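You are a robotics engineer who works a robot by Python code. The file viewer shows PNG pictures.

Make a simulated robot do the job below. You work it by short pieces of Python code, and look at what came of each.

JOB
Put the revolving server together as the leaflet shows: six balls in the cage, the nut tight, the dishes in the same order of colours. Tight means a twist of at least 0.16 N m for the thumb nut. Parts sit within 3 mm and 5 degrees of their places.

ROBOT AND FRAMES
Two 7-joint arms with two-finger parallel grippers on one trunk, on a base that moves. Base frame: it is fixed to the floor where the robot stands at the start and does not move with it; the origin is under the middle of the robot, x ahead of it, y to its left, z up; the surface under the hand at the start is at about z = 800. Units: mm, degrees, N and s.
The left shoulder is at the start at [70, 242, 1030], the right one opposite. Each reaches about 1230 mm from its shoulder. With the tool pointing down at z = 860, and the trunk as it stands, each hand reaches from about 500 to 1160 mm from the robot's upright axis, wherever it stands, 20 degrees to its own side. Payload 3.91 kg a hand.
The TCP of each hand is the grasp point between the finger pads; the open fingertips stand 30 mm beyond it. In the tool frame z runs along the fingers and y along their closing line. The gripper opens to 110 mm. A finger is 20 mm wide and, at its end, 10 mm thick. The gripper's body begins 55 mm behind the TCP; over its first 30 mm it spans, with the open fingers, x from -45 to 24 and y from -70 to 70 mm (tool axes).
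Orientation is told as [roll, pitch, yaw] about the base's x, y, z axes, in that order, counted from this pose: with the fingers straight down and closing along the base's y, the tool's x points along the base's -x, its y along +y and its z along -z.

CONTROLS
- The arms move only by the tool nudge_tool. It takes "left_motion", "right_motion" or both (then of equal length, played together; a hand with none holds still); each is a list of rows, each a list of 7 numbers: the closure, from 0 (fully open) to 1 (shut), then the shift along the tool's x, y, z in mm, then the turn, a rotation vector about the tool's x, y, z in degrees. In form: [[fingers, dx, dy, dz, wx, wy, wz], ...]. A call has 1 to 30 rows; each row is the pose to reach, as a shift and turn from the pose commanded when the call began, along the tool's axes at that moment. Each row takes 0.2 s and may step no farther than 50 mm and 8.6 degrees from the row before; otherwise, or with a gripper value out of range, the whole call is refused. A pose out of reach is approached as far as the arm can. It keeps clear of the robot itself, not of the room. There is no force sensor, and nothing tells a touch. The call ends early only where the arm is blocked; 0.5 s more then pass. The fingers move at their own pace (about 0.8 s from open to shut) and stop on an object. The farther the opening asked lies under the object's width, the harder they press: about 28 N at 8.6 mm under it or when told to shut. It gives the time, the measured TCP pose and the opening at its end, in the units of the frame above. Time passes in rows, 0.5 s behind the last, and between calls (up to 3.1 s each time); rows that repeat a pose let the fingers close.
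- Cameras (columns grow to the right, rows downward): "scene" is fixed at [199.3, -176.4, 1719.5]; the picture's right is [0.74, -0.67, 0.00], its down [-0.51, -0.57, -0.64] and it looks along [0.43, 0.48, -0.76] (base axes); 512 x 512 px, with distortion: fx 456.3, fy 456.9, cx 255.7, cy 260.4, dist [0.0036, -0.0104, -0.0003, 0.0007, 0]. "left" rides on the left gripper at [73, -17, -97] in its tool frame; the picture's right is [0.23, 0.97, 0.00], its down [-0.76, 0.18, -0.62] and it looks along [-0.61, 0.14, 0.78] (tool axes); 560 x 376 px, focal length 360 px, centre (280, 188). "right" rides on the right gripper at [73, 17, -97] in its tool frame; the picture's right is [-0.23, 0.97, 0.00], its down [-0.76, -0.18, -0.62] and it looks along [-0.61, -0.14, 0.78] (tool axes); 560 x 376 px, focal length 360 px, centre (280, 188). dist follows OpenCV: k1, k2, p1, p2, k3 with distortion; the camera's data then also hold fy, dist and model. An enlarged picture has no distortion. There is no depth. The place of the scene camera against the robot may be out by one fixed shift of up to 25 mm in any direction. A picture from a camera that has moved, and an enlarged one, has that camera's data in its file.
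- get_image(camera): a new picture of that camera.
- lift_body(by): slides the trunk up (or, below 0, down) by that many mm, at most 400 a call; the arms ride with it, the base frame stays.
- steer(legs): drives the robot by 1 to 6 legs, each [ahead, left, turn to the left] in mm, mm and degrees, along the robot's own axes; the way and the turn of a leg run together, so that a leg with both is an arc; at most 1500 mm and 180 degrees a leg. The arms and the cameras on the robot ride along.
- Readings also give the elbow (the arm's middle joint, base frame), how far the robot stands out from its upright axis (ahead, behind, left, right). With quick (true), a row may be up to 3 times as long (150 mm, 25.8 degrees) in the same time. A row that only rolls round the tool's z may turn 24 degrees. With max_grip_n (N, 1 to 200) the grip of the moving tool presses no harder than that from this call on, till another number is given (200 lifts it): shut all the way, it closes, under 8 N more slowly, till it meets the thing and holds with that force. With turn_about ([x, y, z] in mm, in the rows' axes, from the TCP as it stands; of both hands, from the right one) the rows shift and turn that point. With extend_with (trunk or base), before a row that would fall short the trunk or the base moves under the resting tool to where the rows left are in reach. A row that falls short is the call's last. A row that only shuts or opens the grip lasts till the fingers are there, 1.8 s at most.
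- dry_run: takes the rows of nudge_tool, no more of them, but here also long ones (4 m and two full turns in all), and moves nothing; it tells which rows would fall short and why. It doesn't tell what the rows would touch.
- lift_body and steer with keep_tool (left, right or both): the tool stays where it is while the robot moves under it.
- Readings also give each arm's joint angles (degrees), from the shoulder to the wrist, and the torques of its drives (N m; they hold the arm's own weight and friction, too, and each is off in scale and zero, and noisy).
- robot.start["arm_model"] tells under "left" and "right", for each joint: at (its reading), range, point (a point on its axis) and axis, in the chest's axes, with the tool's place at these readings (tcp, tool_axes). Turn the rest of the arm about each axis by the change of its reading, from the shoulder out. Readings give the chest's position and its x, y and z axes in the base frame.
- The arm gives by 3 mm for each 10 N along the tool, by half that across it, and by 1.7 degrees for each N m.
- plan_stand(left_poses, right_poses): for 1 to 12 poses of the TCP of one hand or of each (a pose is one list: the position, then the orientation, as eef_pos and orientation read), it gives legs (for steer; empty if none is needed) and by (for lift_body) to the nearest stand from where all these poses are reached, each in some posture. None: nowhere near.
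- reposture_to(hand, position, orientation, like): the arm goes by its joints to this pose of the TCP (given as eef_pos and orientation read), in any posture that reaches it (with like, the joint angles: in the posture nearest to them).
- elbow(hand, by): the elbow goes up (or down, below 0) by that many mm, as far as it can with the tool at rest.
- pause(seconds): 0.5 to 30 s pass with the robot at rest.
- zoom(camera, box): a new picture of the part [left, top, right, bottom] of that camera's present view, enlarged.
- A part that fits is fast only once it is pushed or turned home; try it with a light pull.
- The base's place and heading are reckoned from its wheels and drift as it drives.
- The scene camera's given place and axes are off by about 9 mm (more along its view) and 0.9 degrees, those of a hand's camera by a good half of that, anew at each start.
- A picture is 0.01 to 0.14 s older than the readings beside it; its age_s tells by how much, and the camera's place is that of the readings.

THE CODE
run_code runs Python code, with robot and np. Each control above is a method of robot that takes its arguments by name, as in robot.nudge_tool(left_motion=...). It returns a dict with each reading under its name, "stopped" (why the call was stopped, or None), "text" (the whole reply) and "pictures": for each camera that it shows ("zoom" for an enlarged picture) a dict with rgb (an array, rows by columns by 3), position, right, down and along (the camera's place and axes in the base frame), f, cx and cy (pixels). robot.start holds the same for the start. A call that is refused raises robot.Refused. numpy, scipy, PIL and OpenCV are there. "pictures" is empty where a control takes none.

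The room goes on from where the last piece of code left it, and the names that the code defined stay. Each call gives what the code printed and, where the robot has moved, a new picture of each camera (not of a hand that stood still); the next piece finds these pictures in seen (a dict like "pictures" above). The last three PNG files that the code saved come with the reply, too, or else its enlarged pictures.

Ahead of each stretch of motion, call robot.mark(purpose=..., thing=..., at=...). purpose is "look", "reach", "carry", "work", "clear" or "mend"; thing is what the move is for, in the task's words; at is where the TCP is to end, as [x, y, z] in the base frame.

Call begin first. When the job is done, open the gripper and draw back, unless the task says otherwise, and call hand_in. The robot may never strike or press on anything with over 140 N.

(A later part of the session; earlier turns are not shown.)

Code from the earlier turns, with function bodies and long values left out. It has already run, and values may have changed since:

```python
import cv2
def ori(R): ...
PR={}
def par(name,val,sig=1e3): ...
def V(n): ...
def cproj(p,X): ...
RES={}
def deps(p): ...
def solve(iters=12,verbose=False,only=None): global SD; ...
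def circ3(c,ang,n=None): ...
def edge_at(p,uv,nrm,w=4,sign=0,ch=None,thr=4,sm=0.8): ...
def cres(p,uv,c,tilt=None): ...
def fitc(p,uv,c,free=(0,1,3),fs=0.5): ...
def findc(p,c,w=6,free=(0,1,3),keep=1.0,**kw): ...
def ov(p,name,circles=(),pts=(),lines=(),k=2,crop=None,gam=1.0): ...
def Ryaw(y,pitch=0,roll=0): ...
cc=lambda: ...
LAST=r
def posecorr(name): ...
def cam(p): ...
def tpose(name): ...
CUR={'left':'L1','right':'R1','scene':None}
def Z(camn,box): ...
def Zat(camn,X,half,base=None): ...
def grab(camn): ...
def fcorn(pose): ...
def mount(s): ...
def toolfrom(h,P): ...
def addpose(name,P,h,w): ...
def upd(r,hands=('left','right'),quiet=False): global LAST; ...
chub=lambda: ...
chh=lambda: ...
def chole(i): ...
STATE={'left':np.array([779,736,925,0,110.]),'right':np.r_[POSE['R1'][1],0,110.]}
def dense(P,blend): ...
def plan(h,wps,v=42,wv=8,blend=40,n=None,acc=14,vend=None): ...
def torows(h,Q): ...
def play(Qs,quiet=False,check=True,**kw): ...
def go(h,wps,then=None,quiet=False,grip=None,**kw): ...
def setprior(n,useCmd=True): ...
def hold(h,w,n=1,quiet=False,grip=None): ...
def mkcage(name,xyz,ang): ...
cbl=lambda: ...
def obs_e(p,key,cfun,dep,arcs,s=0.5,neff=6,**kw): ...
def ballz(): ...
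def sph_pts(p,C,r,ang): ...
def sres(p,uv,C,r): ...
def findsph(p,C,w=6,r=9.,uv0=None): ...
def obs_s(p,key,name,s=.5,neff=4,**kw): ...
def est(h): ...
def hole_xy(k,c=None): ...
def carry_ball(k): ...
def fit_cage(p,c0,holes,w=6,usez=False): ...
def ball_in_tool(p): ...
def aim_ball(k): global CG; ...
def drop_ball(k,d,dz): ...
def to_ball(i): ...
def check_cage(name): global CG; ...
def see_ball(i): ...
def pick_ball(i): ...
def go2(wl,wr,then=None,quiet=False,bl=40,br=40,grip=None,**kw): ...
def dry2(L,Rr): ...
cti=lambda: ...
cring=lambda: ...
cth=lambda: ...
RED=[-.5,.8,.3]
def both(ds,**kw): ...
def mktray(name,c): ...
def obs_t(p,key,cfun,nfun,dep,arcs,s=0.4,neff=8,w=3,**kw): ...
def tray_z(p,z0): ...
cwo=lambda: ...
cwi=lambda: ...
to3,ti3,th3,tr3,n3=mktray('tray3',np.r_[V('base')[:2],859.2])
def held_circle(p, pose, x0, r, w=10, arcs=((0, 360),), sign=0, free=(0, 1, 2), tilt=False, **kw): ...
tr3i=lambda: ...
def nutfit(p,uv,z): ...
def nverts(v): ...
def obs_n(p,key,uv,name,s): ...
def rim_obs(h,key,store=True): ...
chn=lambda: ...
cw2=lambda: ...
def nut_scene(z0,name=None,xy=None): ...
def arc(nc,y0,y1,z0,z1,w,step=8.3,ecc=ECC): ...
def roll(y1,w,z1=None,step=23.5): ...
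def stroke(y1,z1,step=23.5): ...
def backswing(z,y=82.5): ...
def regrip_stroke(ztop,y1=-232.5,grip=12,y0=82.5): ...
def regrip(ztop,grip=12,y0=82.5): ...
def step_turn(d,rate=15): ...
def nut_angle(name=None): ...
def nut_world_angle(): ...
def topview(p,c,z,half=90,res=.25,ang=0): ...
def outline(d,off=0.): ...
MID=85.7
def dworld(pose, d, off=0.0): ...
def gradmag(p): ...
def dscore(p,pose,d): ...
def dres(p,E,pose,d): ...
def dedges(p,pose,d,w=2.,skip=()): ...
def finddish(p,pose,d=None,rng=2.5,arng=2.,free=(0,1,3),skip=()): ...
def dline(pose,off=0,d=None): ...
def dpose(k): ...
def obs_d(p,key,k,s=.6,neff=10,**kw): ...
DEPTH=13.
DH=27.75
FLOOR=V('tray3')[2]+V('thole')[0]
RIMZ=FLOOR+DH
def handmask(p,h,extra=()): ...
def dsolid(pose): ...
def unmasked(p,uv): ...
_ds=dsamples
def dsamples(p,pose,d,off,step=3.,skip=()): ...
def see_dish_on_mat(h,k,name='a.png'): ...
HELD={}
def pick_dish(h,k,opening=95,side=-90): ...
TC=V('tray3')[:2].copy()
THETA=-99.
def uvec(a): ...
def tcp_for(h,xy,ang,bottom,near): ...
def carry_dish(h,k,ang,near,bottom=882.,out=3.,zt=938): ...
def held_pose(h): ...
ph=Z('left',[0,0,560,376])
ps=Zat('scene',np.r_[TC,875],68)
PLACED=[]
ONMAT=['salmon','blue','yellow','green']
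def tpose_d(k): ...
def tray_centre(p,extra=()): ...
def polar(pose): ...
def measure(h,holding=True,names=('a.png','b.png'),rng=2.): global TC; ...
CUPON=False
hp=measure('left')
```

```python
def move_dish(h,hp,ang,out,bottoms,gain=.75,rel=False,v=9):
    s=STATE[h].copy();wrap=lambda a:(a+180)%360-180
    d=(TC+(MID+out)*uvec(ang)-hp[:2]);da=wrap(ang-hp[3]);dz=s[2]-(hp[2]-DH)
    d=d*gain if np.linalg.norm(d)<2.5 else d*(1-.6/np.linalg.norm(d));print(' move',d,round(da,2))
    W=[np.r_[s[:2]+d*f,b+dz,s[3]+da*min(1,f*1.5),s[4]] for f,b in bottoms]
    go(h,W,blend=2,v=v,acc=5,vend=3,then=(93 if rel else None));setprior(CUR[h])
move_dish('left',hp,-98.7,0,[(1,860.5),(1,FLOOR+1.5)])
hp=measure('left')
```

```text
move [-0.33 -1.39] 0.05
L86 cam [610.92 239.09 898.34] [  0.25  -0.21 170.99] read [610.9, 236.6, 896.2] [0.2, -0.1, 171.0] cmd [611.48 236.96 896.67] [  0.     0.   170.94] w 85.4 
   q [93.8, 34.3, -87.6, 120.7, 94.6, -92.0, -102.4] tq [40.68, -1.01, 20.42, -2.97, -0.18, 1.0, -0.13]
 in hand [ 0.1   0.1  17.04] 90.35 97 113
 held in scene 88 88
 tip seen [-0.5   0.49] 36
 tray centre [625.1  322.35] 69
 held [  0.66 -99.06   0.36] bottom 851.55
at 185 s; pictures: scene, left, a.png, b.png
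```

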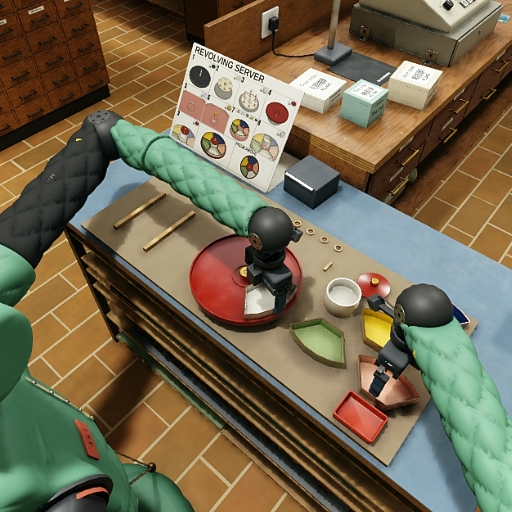

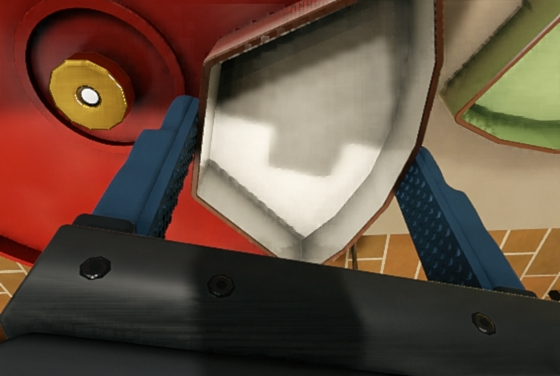

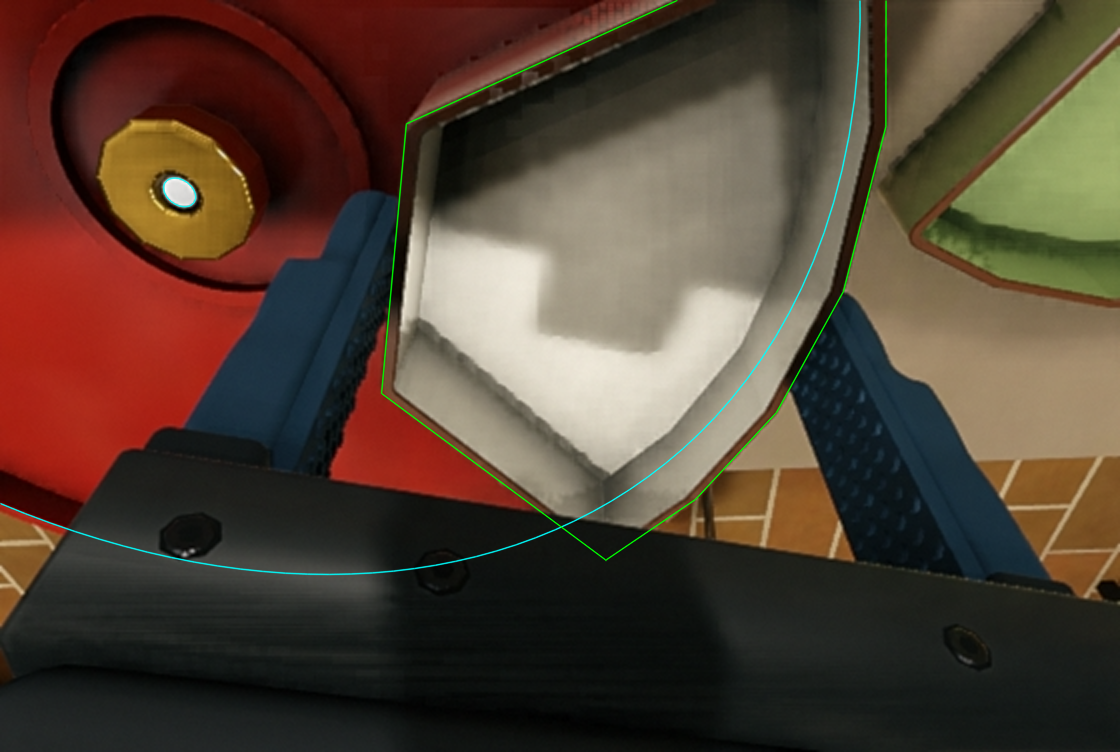

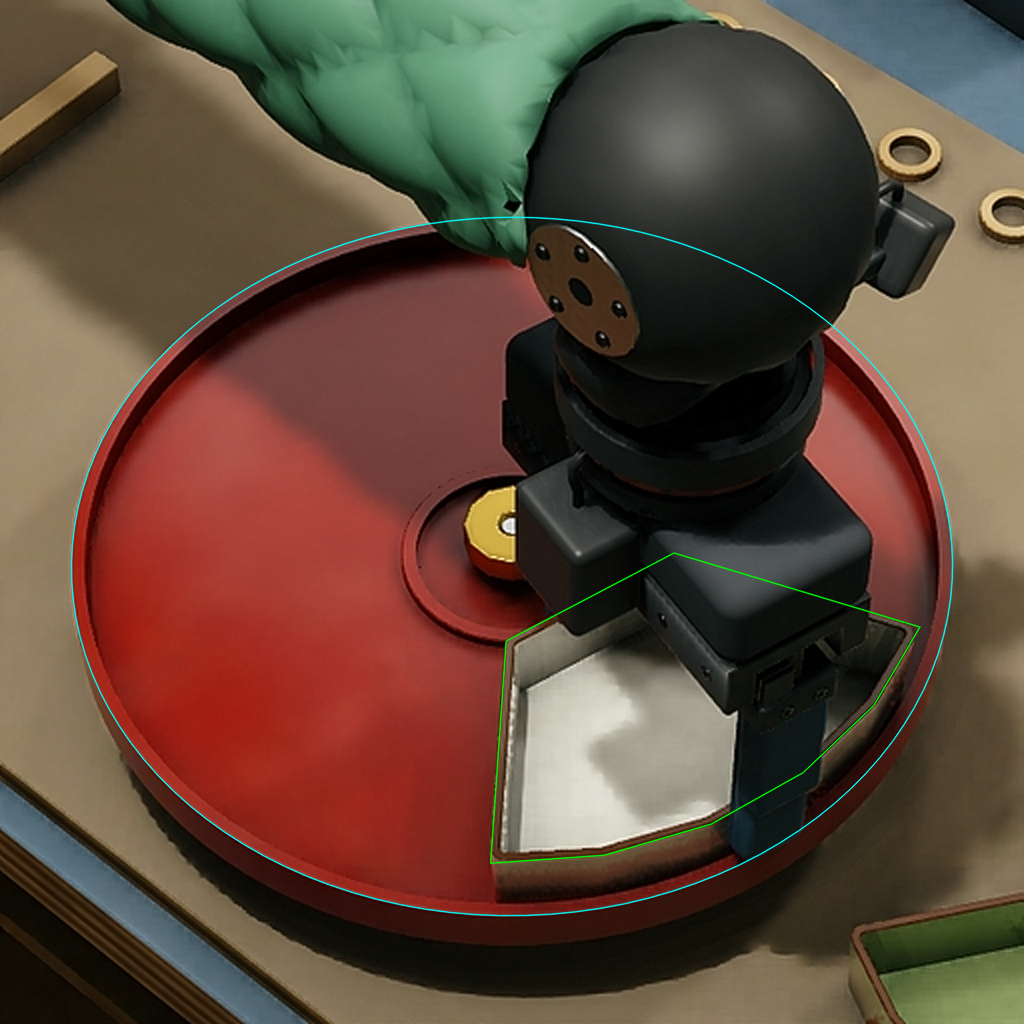

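```python
def shrink(d):
    n=np.linalg.norm(d);return d*.52 if n<2.2 else d*(1-1.06/n)
def move_dish(h,hp,ang,out,bottoms,rel=False,v=9):
    s=STATE[h].copy();wrap=lambda a:(a+180)%360-180
    d=shrink(TC+(MID+out)*uvec(ang)-hp[:2]);da=wrap(ang-hp[3]);da*=.6 if abs(da)<.6 else .85;dz=s[2]-(hp[2]-DH);print(' move',d,round(da,2))
    W=[np.r_[s[:2]+d*f,b+dz,s[3]+da*min(1,f*1.5),s[4]] for f,b in bottoms]
    go(h,W,blend=2,v=v,acc=5,vend=3,then=(93 if rel else None));setprior(CUR[h])
def placed(k,ang):
    par('t_'+k,np.r_[TC+MID*uvec(ang),ang],[1.5,1.5,1]);PLACED.append(k)
    if k in ONMAT: ONMAT.remove(k)
move_dish('left',hp,-98.8,0,[(1,FLOOR+.8),(1,FLOOR-.3)],rel=True);placed('white',-98.8)
s=STATE['left'].copy();robot.mark(purpose='clear',thing='white dish',at=[640,620,985])
r=go('left',[[s[0],s[1],950,s[3],94],[640,620,985,s[3],94]],blend=28,v=42);setprior(CUR['left'])
def look_tray(name='a.png',h=None,rng=2.5):
    global TC
    ps=Zat('scene',np.r_[TC,872],66);m=np.zeros((512,512),np.uint8)
    for hh in('left','right'): m|=handmask(ps,hh)
    ps['mask']=m
    for k in PLACED:
        pose,E,a,b=finddish(ps,tpose_d(k),rng=rng,arng=rng*.7);PR['t_'+k][0][:]=pose[[0,1,3]];print(k,a,b,end='; ')
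    ps['mask']=m|handmask(ps,'left',[dsolid(tpose_d(k)) for k in PLACED]);c,n=tray_centre(ps)
    if n>35: TC=c
    print('centre',c,n)
    for k in PLACED: print(' ',k,polar(tpose_d(k)))
    ov(ps,name,[np.r_[TC,V('tray3')[2],135]],lines=[dline(tpose_d(k)) for k in PLACED]);return ps
look_tray()
# room for the inner finger beside the salmon dish
rr=Z('right',[130,20,280,190]);sp=dpose('salmon');u=uvec(sp[3]);vv=uvec(sp[3]+90)
ov(rr,'b.png',lines=[[np.r_[sp[:2]-u*(42.7+g)+vv*a,z] for a in(-30,30)] for g,z in((0,839.1),(14,831),(14,811.4))]);
```

```text
move [0.25 0.31] -0.06
L87 cam [610.76 238.98 895.01] [  0.15  -0.21 171.04] read [611.3, 236.3, 894.3] [0.1, -0.1, 171.0] cmd [611.73 237.27 894.62] [  0.     0.   170.87] w 93.3 
   q [93.6, 34.3, -87.7, 120.7, 94.4, -91.9, -102.4] tq [39.23, -0.92, 19.1, -3.12, -0.07, 1.0, -0.03]
L88 cam [640.12 620.78 985.68] [  0.3   -0.14 170.99] read [639.1, 620.2, 985.5] [0.2, -0.1, 171.0] cmd [640. 620. 985.] [  0.     0.   170.87] w 93.3 
   q [97.4, 70.7, -82.0, 117.9, 99.3, -101.8, -140.6] tq [27.84, -3.77, 19.83, -4.21, -0.25, 0.94, -0.03]
white 165 202; centre [625.12 322.33] 131
  white [  0.84 -99.68   0.81]
at 189 s; pictures: scene, left, a.png, b.png
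```

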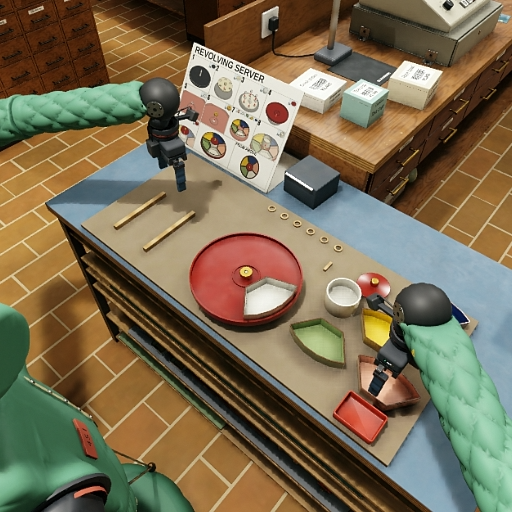

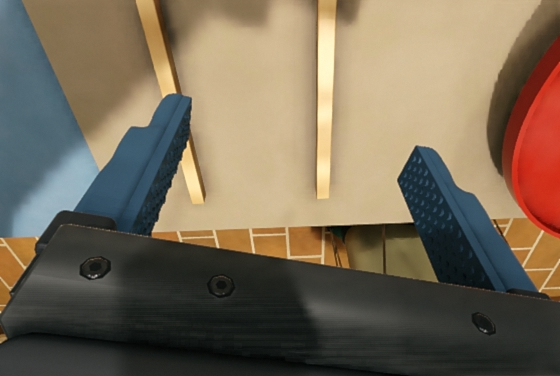

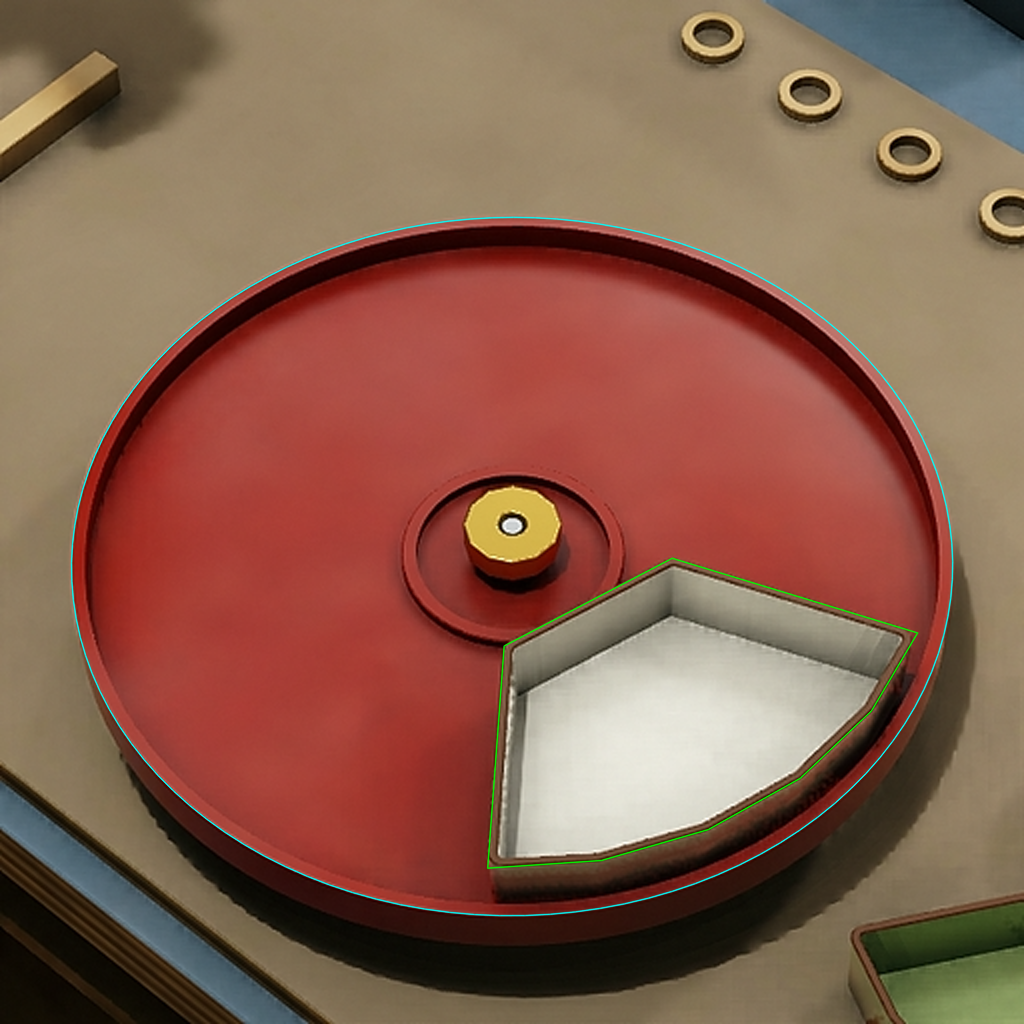

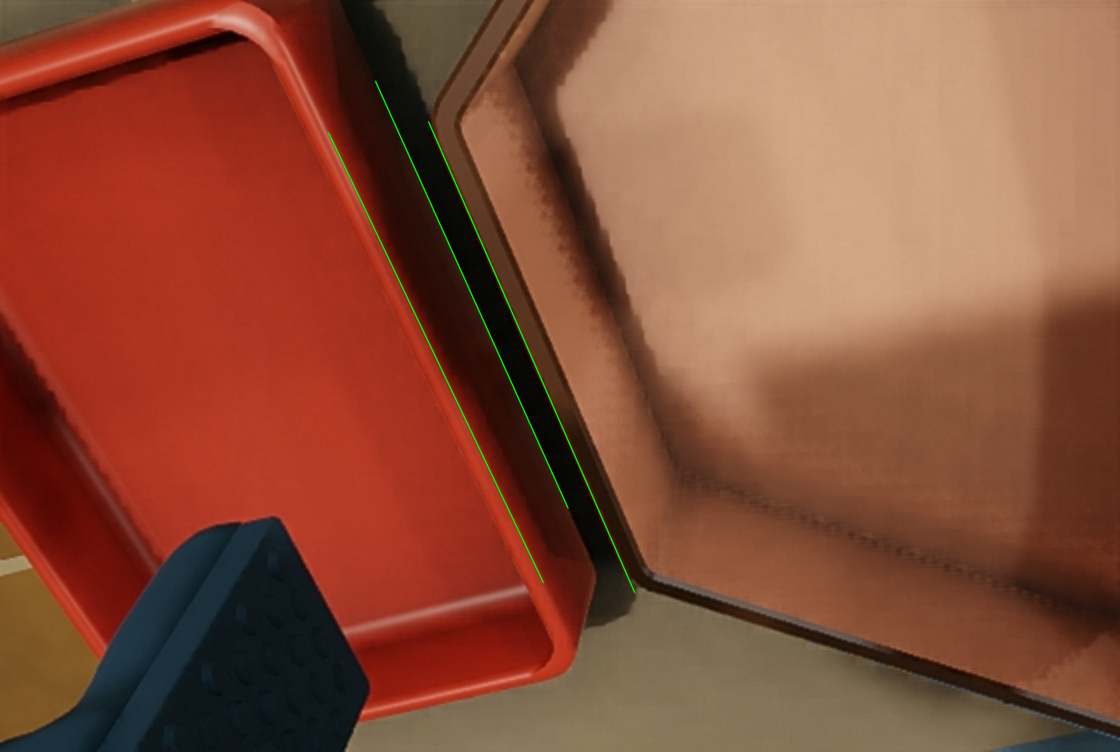

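```python
def aim_pick(h,k,side):
    pose=see_dish_on_mat(h,k);R,t,w=est(h);s=STATE[h].copy();wrap=lambda a:(a+180)%360-180
    d=pose[:2]-(t+R@[0,0,25])[:2];da=wrap(pose[3]+side-ori(R)[2]);dz=t[2]-s[2];print(' corr',d,round(da,2),round(dz,2))
    assert np.linalg.norm(d)<6 and abs(da)<4
    return s,d,da,dz
robot.mark(purpose='reach',thing='salmon dish',at=[*V('d_salmon')[:2],858])
s,d,da,dz=aim_pick('right','salmon',-90)
r=go('right',[np.r_[s[:2]+d*.7,890,s[3]+da*.9,92],np.r_[s[:2]+d*.7,873,s[3]+da*.9,88.5]],blend=5,v=18,acc=9,vend=5);setprior(CUR['right'])
s,d,da,dz=aim_pick('right','salmon',-90);R,t,w=est('right');print(R.T@np.r_[d,0])
```

```text
dish seen [660.17 -64.91 838.29   7.07] 127 153 known [660.42 -65.46 839.13   7.27]
 corr [0.21 0.66] 1.16 -0.11
R89 cam [658.71 -65.7  874.01] [ -0.36  -0.16 -83.41] read [659.7, -66.5, 875.4] [-0.2, 0.0, -83.5] cmd [660.66 -64.46 873.  ] [  0.     0.   -83.12] w 88.9 
   q [95.3, 60.4, -92.4, 119.7, -86.8, 90.6, -37.4] tq [39.28, -6.55, 20.75, 0.44, 0.4, -0.95, 0.45]
 dish seen [660.29 -65.12 838.17   7.08] 120 157 known [660.42 -65.46 839.13   7.27]
 corr [0.45 0.47] 0.02 0.85
[ 0.41  0.5  -0.  ]
at 191 s; pictures: scene, right, a.png
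```

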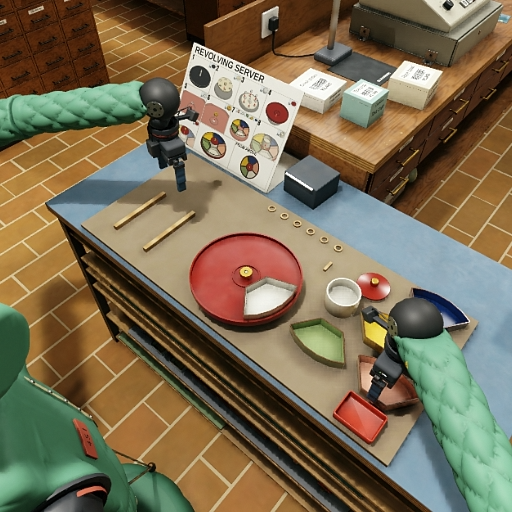

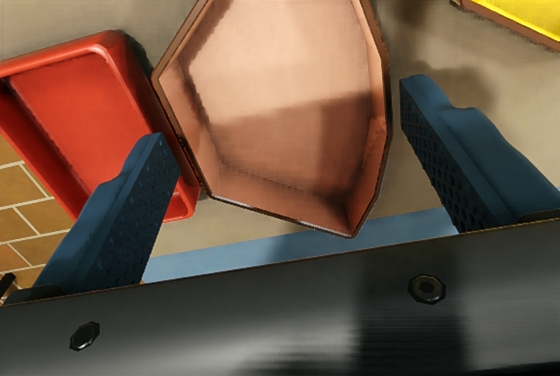

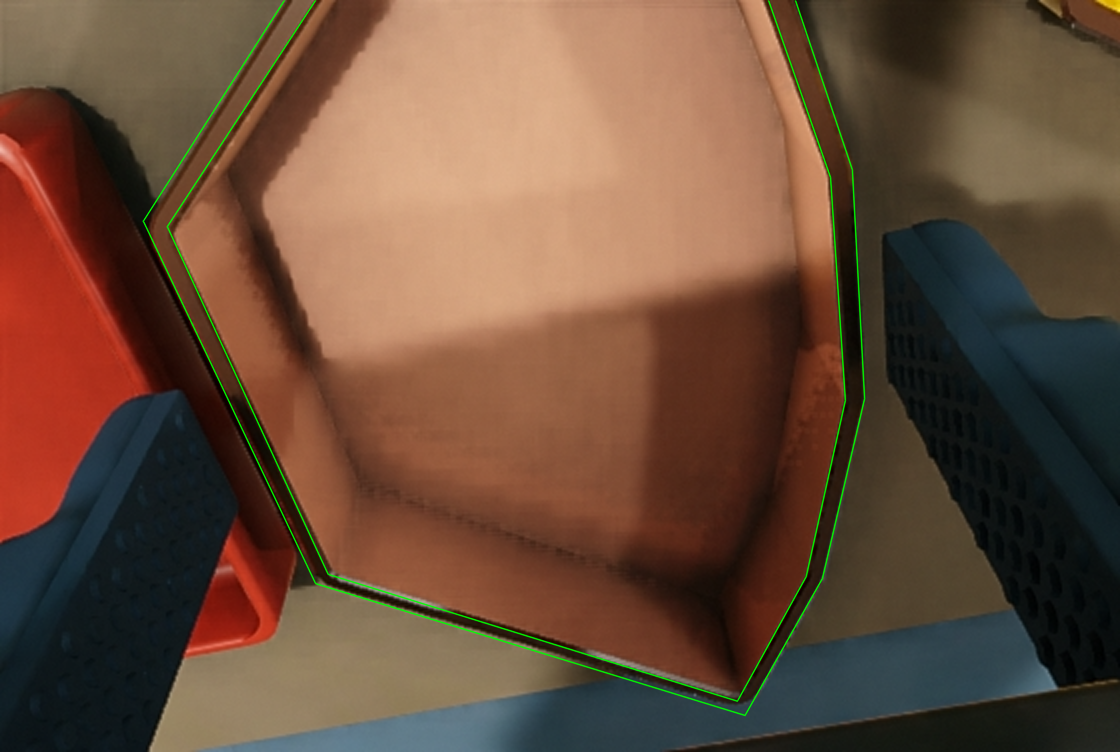

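```python
def close_dish(h,s,d,da,dz,opening,side,depth=DEPTH,via=None):
    wrap=lambda a:(a+180)%360-180
    x,y=s[:2]+shrink(d);yaw=s[3]+da*.8;z=838.7-depth+30-dz
    W=([[x,y,via,yaw,opening+1]] if via else [[x,y,s[2]-2,yaw,opening]])+[[x,y,z,yaw,opening]]
    go(h,W,blend=6 if via else 1,v=16 if via else 8,acc=9 if via else 5,vend=5,then=78);setprior(CUR[h])
    w=LAST[h+'_grip_width'];assert 82<w<88,w
    p=Z(h,[40,0,500,309]);p['mask']=handmask(p,h);R,t,_=est(h)
    pose,E,n,m=finddish(p,np.r_[(t+R@[0,0,30-depth]),ori(R)[2]-side],free=(0,1,2,3),rng=1.5,arng=1)
    HELD[h]=(R.T@(pose[:3]-t),wrap(pose[3]-ori(R)[2]));print(' held',HELD[h],n,m);ov(p,'c.png',lines=[dline(pose),dline(pose,V('dish')[3])])
close_dish('right',s,d,da,dz,88.5,-90,depth=12)
ONMAT.remove('salmon')
def slot(k):
    off={'white':0,'salmon':72,'blue':144,'yellow':216,'green':288};wrap=lambda a:(a+180)%360-180
    a=[wrap(polar(tpose_d(j))[1]+.3*polar(tpose_d(j))[2]-off[j]+99)-99 for j in PLACED];return wrap(np.mean(a)+off[k])
print(slot('salmon'))
carry_dish('right','salmon',slot('salmon'),-117,bottom=882,out=3)
hp=measure('right')
```

```text
R90 cam [659.52 -64.47 857.69] [ -0.02   0.17 -83.49] read [660.3, -63.6, 857.7] [0.0, 0.0, -83.4] cmd [660.9  -64.22 855.85] [  0.    0.  -83.1] w 85.2 
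   q [94.1, 60.5, -93.3, 120.0, -88.4, 88.9, -37.3] tq [38.83, -7.08, 20.63, -0.01, 0.69, -0.97, 0.44]
 held (array([-0.75,  0.06, 18.52]), np.float64(90.69262267980878)) 79 93
-27.4311411009906
R91 cam [703.56 280.   929.07] [  -0.21   -0.01 -118.14] read [703.3, 280.9, 928.8] [0.0, 0.1, -118.1] cmd [704.15 282.15 928.27] [   0.      0.   -118.12] w 85.2 
   q [99.8, 23.7, -92.0, 103.9, -81.3, 89.4, 18.0] tq [53.1, -4.06, 19.99, -2.66, 0.65, -0.84, 0.34]
 in hand [-0.68  0.06 18.39] 90.69 83 93
 held in scene 88 88
  white s [  0.87 -99.9    0.83] 199 213
 tip seen [-0.1  -0.12] 36
 tray centre [625.05 322.35] 92
 placed white [  0.92 -99.84   0.73]
 held [  3.71 -27.75   0.3 ] bottom 883.04
at 197 s; pictures: scene, right, c.png, a.png, b.png
```

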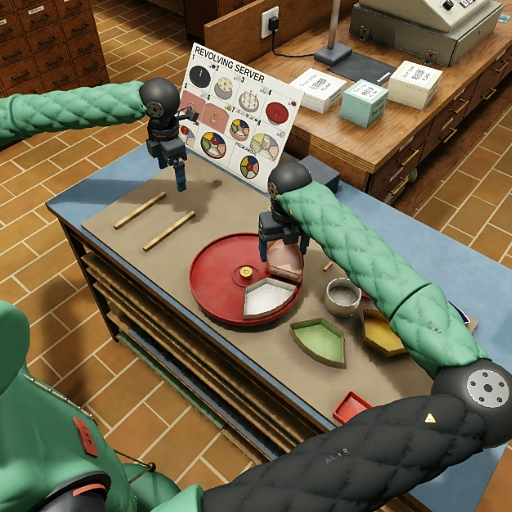

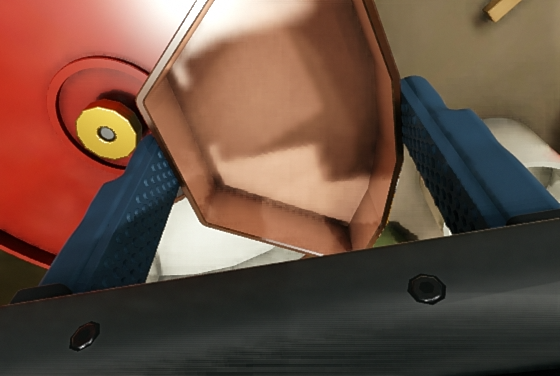

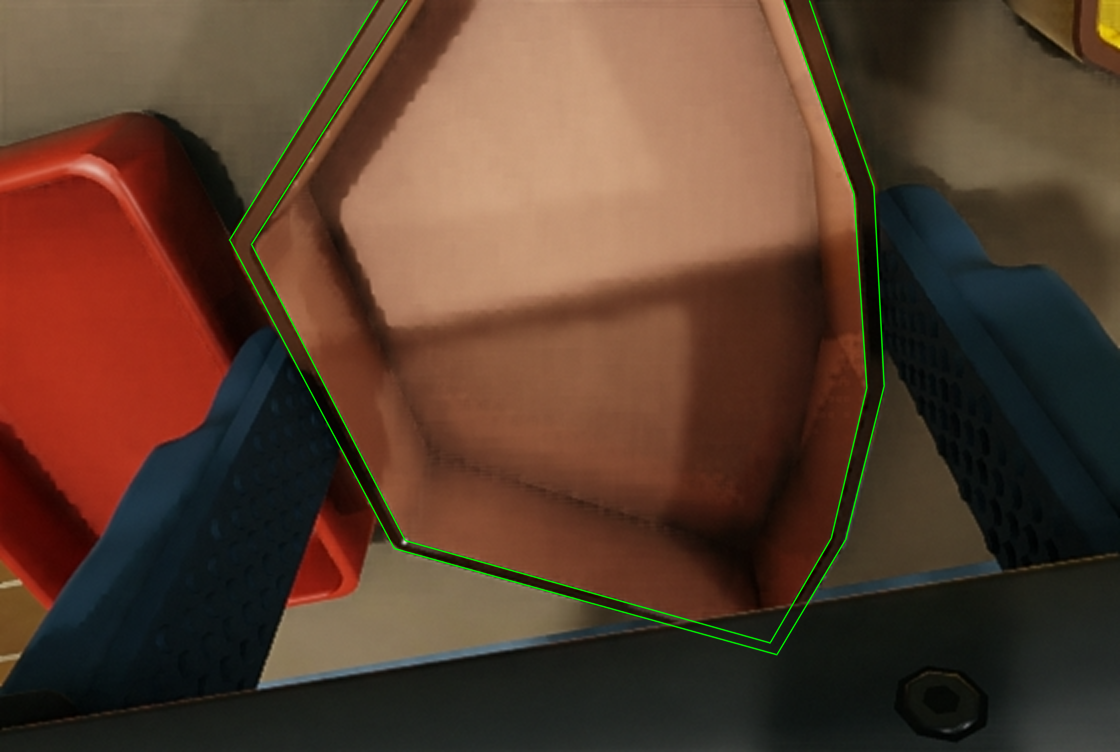

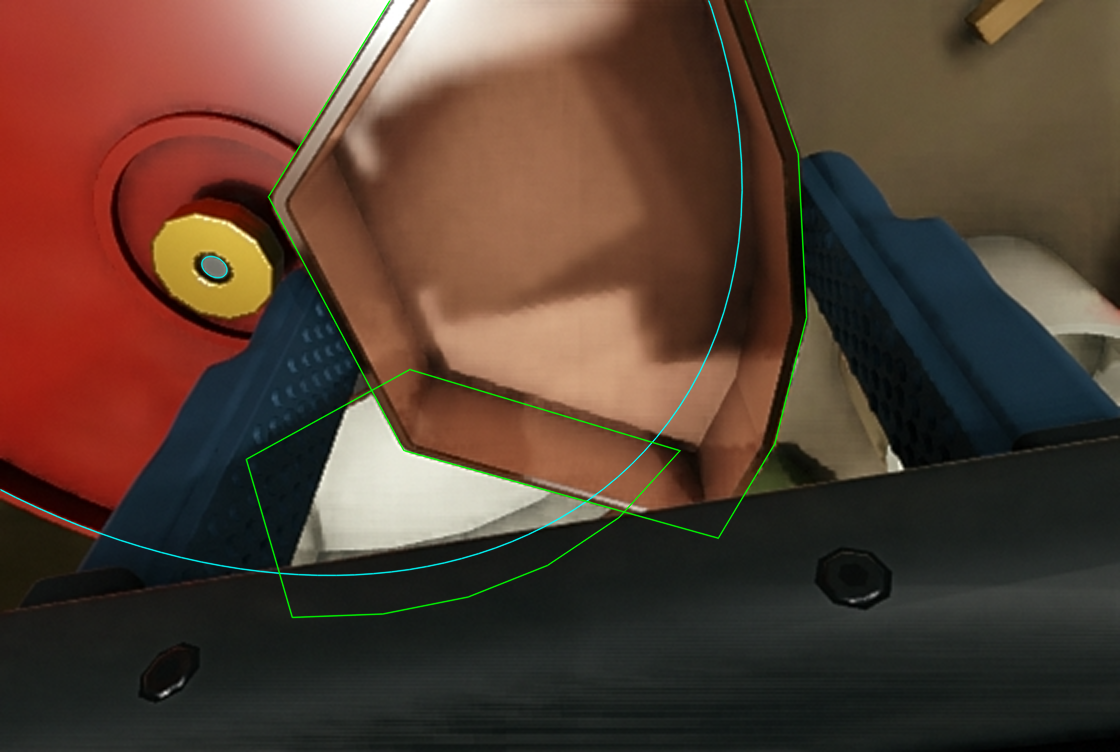

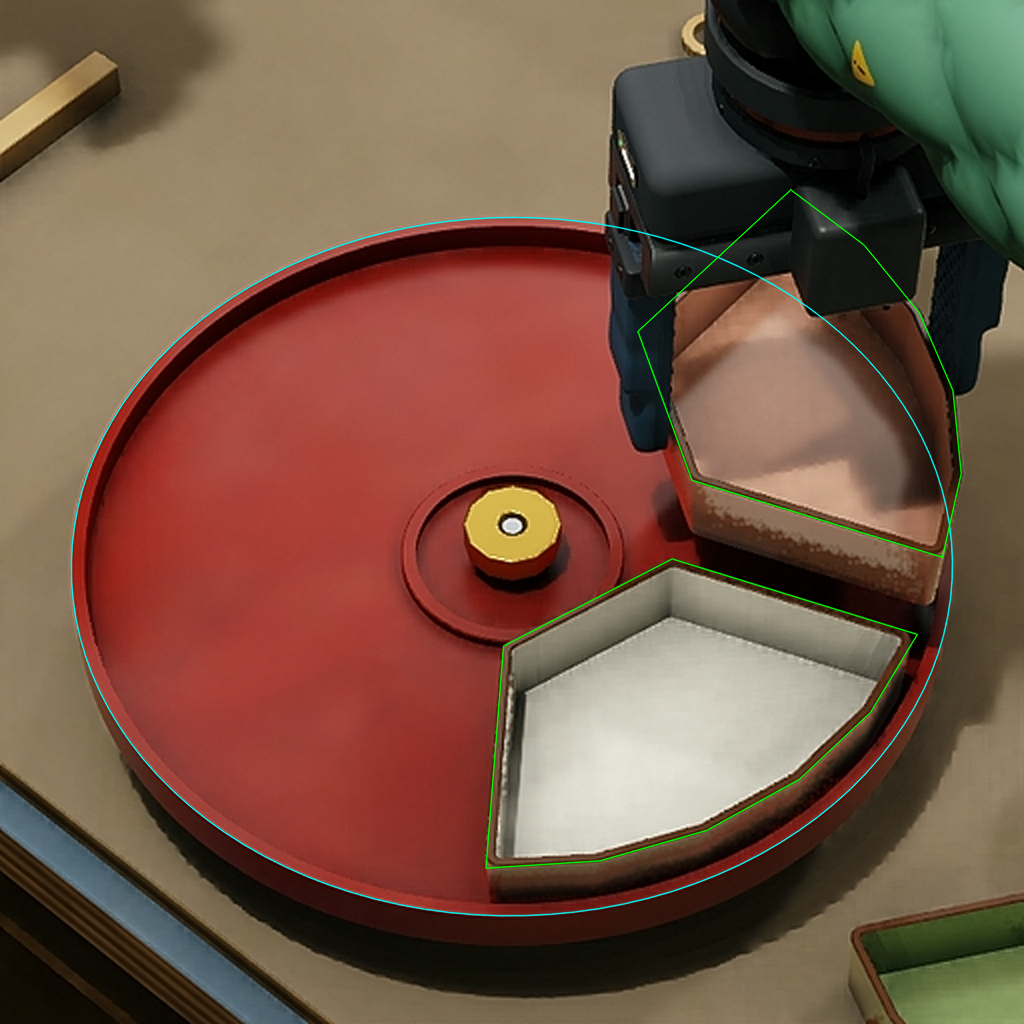

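```python
move_dish('right',hp,slot('salmon'),0,[(0.1,872),(1,864),(1,861.5)])
hp=measure('right');print('slot',slot('salmon'))
```

```text
move [-2.28  1.35] -0.1
R92 cam [701.87 282.98 908.62] [  -0.14    0.1  -118.12] read [702.7, 283.1, 908.5] [-0.1, 0.2, -118.1] cmd [701.87 283.5  906.73] [   0.      0.   -118.23] w 85.2 
   q [98.5, 23.7, -92.8, 104.4, -82.7, 88.3, 18.5] tq [52.89, -4.47, 21.74, -2.47, 0.54, -0.83, 0.5]
 in hand [-0.67  0.05 18.45] 90.73 82 93
 held in scene 88 89
  white s [  0.88 -99.86   0.81] 148 163
 tip seen [-0.24  0.32] 36
 tray centre [625.05 322.36] 86
 placed white [  0.95 -99.86   0.73]
 held [  0.97 -27.57   0.13] bottom 861.21
slot -27.637548821635363
at 198 s; pictures: scene, right, a.png, b.png
```

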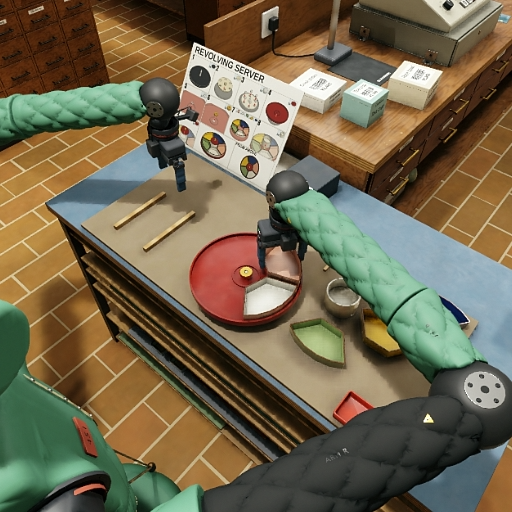

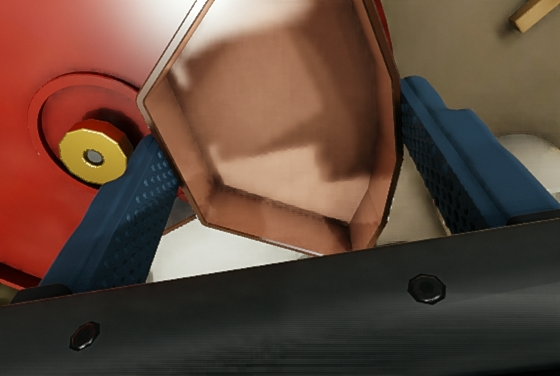

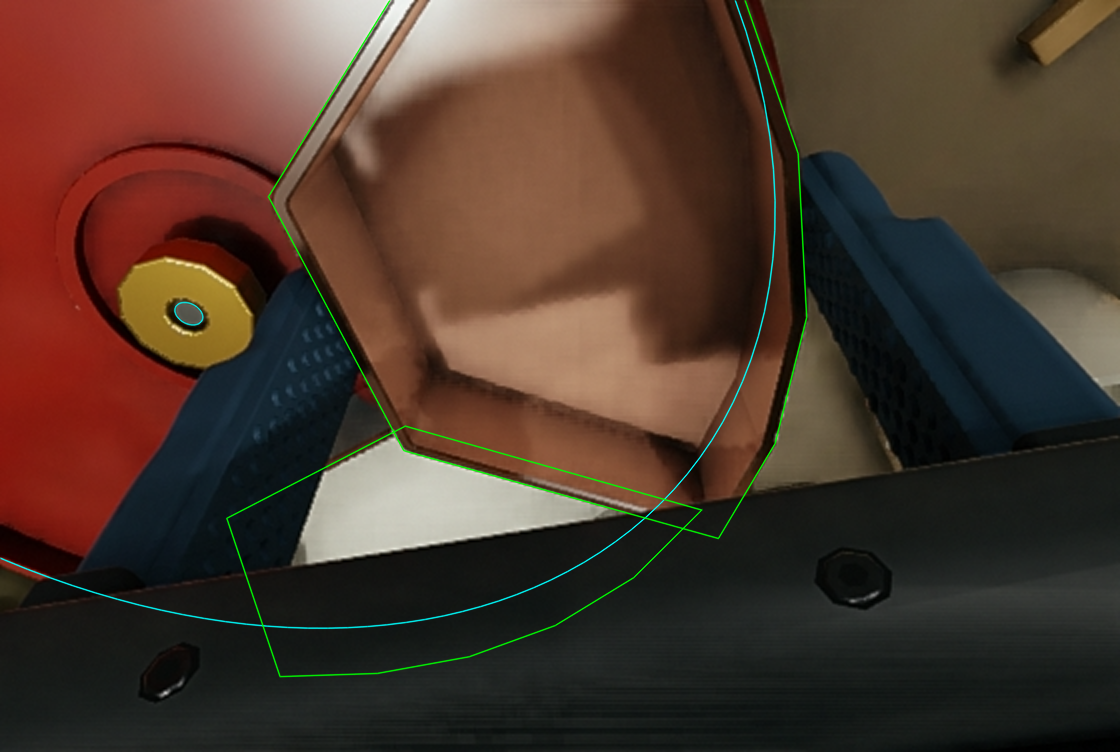

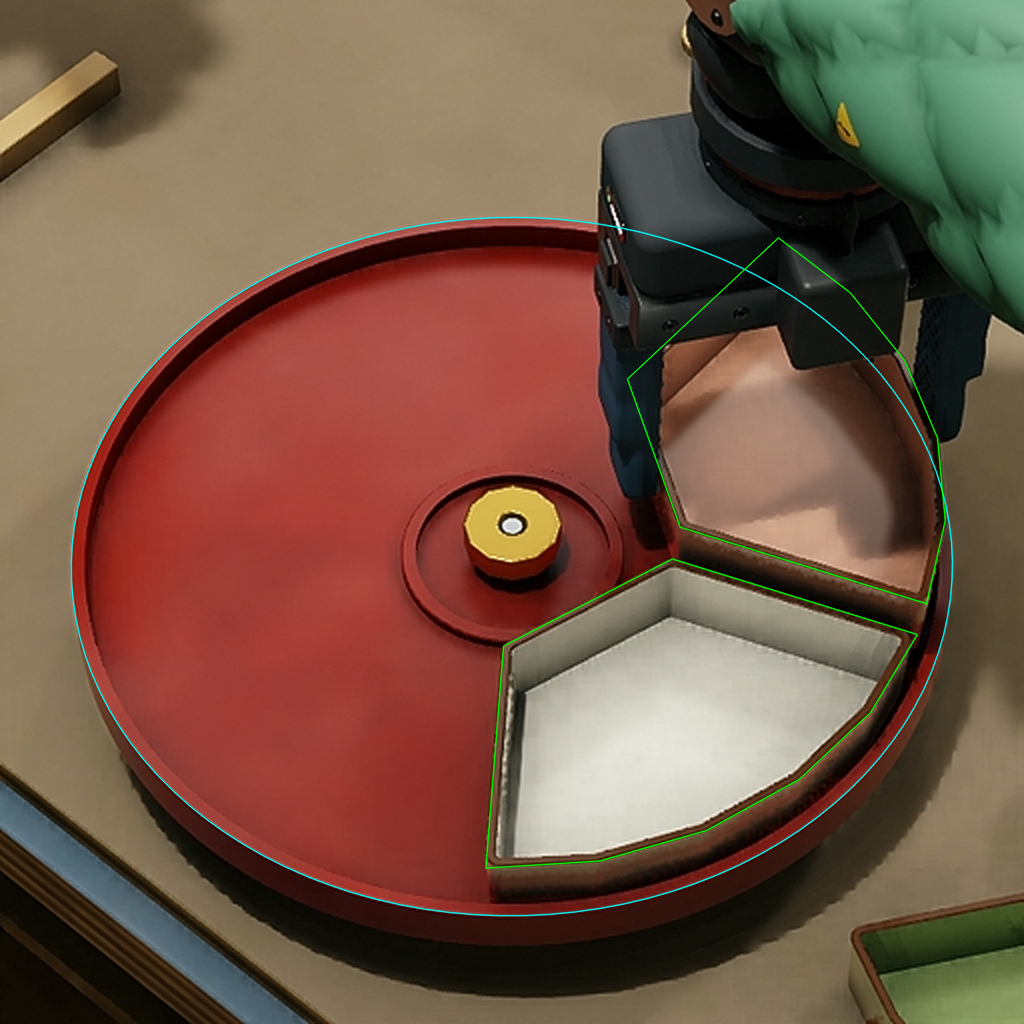

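```python
def set_dish(h,k,hp,gain=.85,out=0.1):
    s=STATE[h].copy();wrap=lambda a:(a+180)%360-180;ang=slot(k)
    d=(TC+(MID+out)*uvec(ang)-hp[:2])*gain;da=wrap(ang-hp[3])*.7;dz=s[2]-(hp[2]-DH);print(' move',d,round(da,2))
    W=[np.r_[s[:2]+d,b+dz,s[3]+da,s[4]] for b in(hp[2]-DH-1,FLOOR-.5)]
    go(h,W,blend=.8,v=5,acc=3,vend=2,then=93);setprior(CUR[h]);placed(k,ang)
def to_dish(h,k,side,near,zt=935,opening=104):
    s=STATE[h].copy();p=dpose(k);yaw=p[3]+side;yaw=near+((yaw-near+180)%360-180)
    robot.mark(purpose='reach',thing=k+' dish',at=[p[0],p[1],856])
    go(h,[[s[0],s[1],zt+8,s[3],94],[p[0],p[1],zt,yaw,opening],[p[0],p[1],890,yaw,opening]],blend=[26,30],v=42);setprior(CUR[h])
set_dish('right','salmon',hp);to_dish('right','blue',-90,-83);look_tray('b.png')
s,d,da,dz=aim_pick('right','blue',-90)
```

```text
move [-0.69  0.27] -0.14
R93 cam [700.75 283.19 895.47] [  -0.23   -0.08 -118.69] read [701.2, 284.1, 896.5] [-0.2, -0.1, -118.5] cmd [701.17 283.77 894.81] [   0.      0.   -118.36] w 93.5 
   q [97.8, 23.5, -93.2, 104.5, -83.4, 87.9, 19.1] tq [51.94, -4.27, 20.87, -2.08, 0.61, -0.86, 0.29]
R94 cam [891.49 -36.89 890.81] [ -0.29  -0.25 -83.15] read [891.8, -35.2, 891.4] [-0.2, -0.2, -83.1] cmd [893.46 -35.92 890.  ] [  0.     0.   -82.83] w 103.3 
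   q [95.4, 41.4, -92.6, 85.1, -86.4, 91.2, -53.4] tq [53.75, -5.47, 21.48, -1.01, 0.42, -0.93, 0.35]
white 195 214; salmon 183 213; centre [625.04 322.39] 106
  white [  0.88 -99.92   0.77]
  salmon [ -0.2  -27.27  -1.11]
 dish seen [893.9  -35.4  839.12   7.28] 158 160 known [893.46 -35.92 839.13   7.17]
 corr [1.43 0.69] 0.41 0.55
at 203 s; pictures: scene, right, b.png, a.png
```

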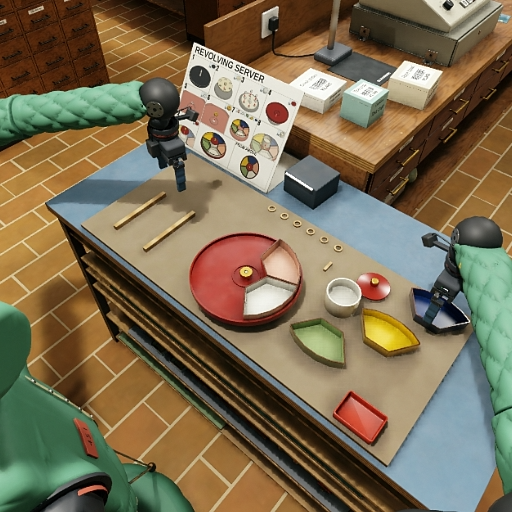

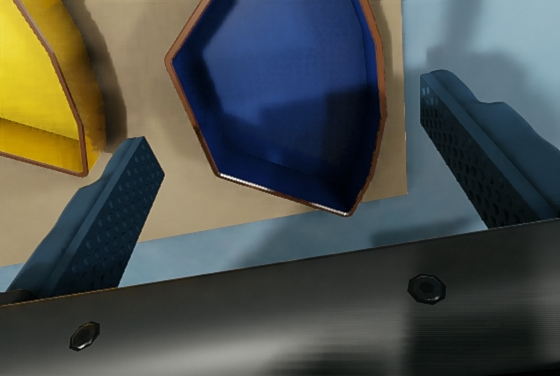

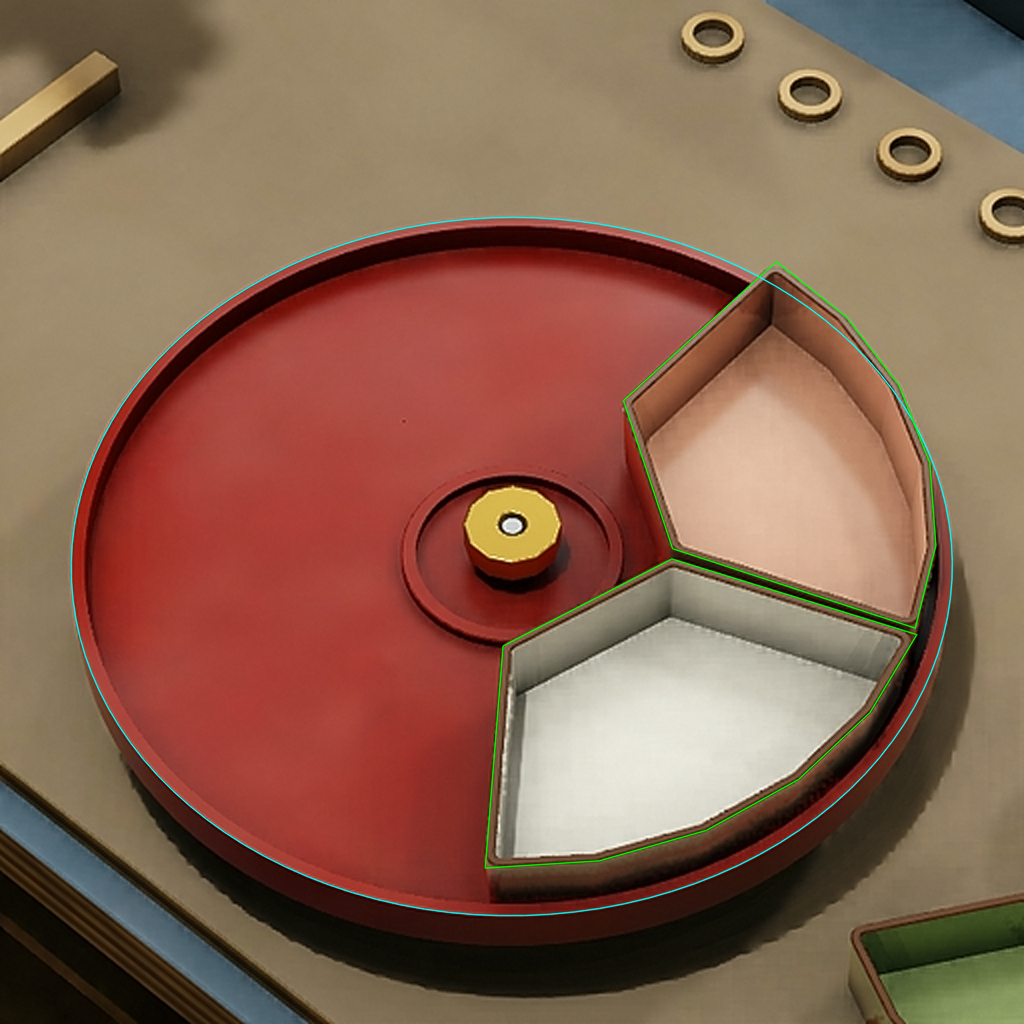

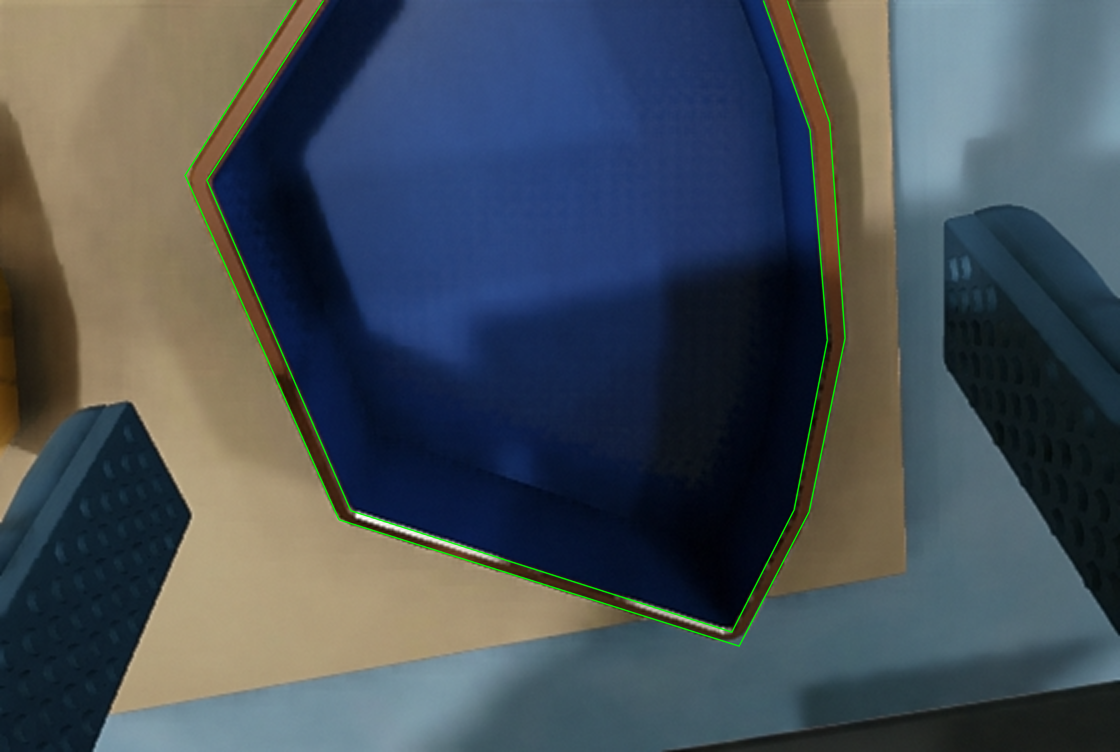

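```python
def measure2(h,side,**kw):
    # the walls lie flat on the pads, so the dish's angle in the hand is the grip's own
    global finddish
    hp=measure(h,**kw);o,a=HELD[h];HELD[h]=(o,-side+.15*((a+side+180)%360-180));hp=held_pose(h);print(' held*',polar(hp));return hp
robot.mark(purpose='reach',thing='blue dish',at=[*V('d_blue')[:2],856])
close_dish('right',s,d*1.3,da,dz,95,-90,via=876);HELD['right']=(HELD['right'][0],90.1);ONMAT.remove('blue')
carry_dish('right','blue',slot('blue'),-45,bottom=882,out=3)
hp=measure2('right',-90);print('slot',slot('blue'))
```

```text
R95 cam [893.29 -37.67 855.68] [ -0.13  -0.11 -82.79] read [892.8, -35.3, 856.5] [-0.1, -0.1, -82.7] cmd [894.43 -35.45 855.15] [  0.     0.   -82.51] w 85.2 
   q [93.1, 41.5, -93.3, 85.2, -87.9, 88.6, -53.7] tq [53.08, -4.67, 20.01, 0.01, 0.58, -0.93, 0.39]
 held (array([ 0.82, -0.06, 17.56]), np.float64(90.16811929745523)) 85 91
R96 cam [687.94 383.39 928.85] [ -0.33  -0.19 -45.8 ] read [689.0, 383.5, 928.6] [-0.3, -0.2, -45.7] cmd [689.08 383.86 927.31] [  0.     0.   -45.75] w 85.2 
   q [97.4, 13.5, -89.3, 98.5, -82.9, 91.4, -49.3] tq [54.77, -3.73, 22.6, -2.21, 0.6, -0.72, 0.4]
 in hand [ 0.27  0.08 17.56] 90.13 77 93
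 held in scene 113 133
  white s [   0.84 -100.2     1.04] 212 215
  white h [  91.95 -160.73   62.14] 30 32
  salmon s [ -0.27 -27.49  -0.36] 203 215
 tip seen [0.32 1.28] 25
 tray centre [625.06 322.39] 72
 placed white [   0.44 -100.15    0.84]
 placed salmon [ -0.24 -27.47  -0.52]
 held [ 2.36 44.14  0.26] bottom 884.19
 held* [ 2.36 44.14  0.16]
slot 44.23599214679601
at 210 s; pictures: scene, right, c.png, a.png, b.png
```

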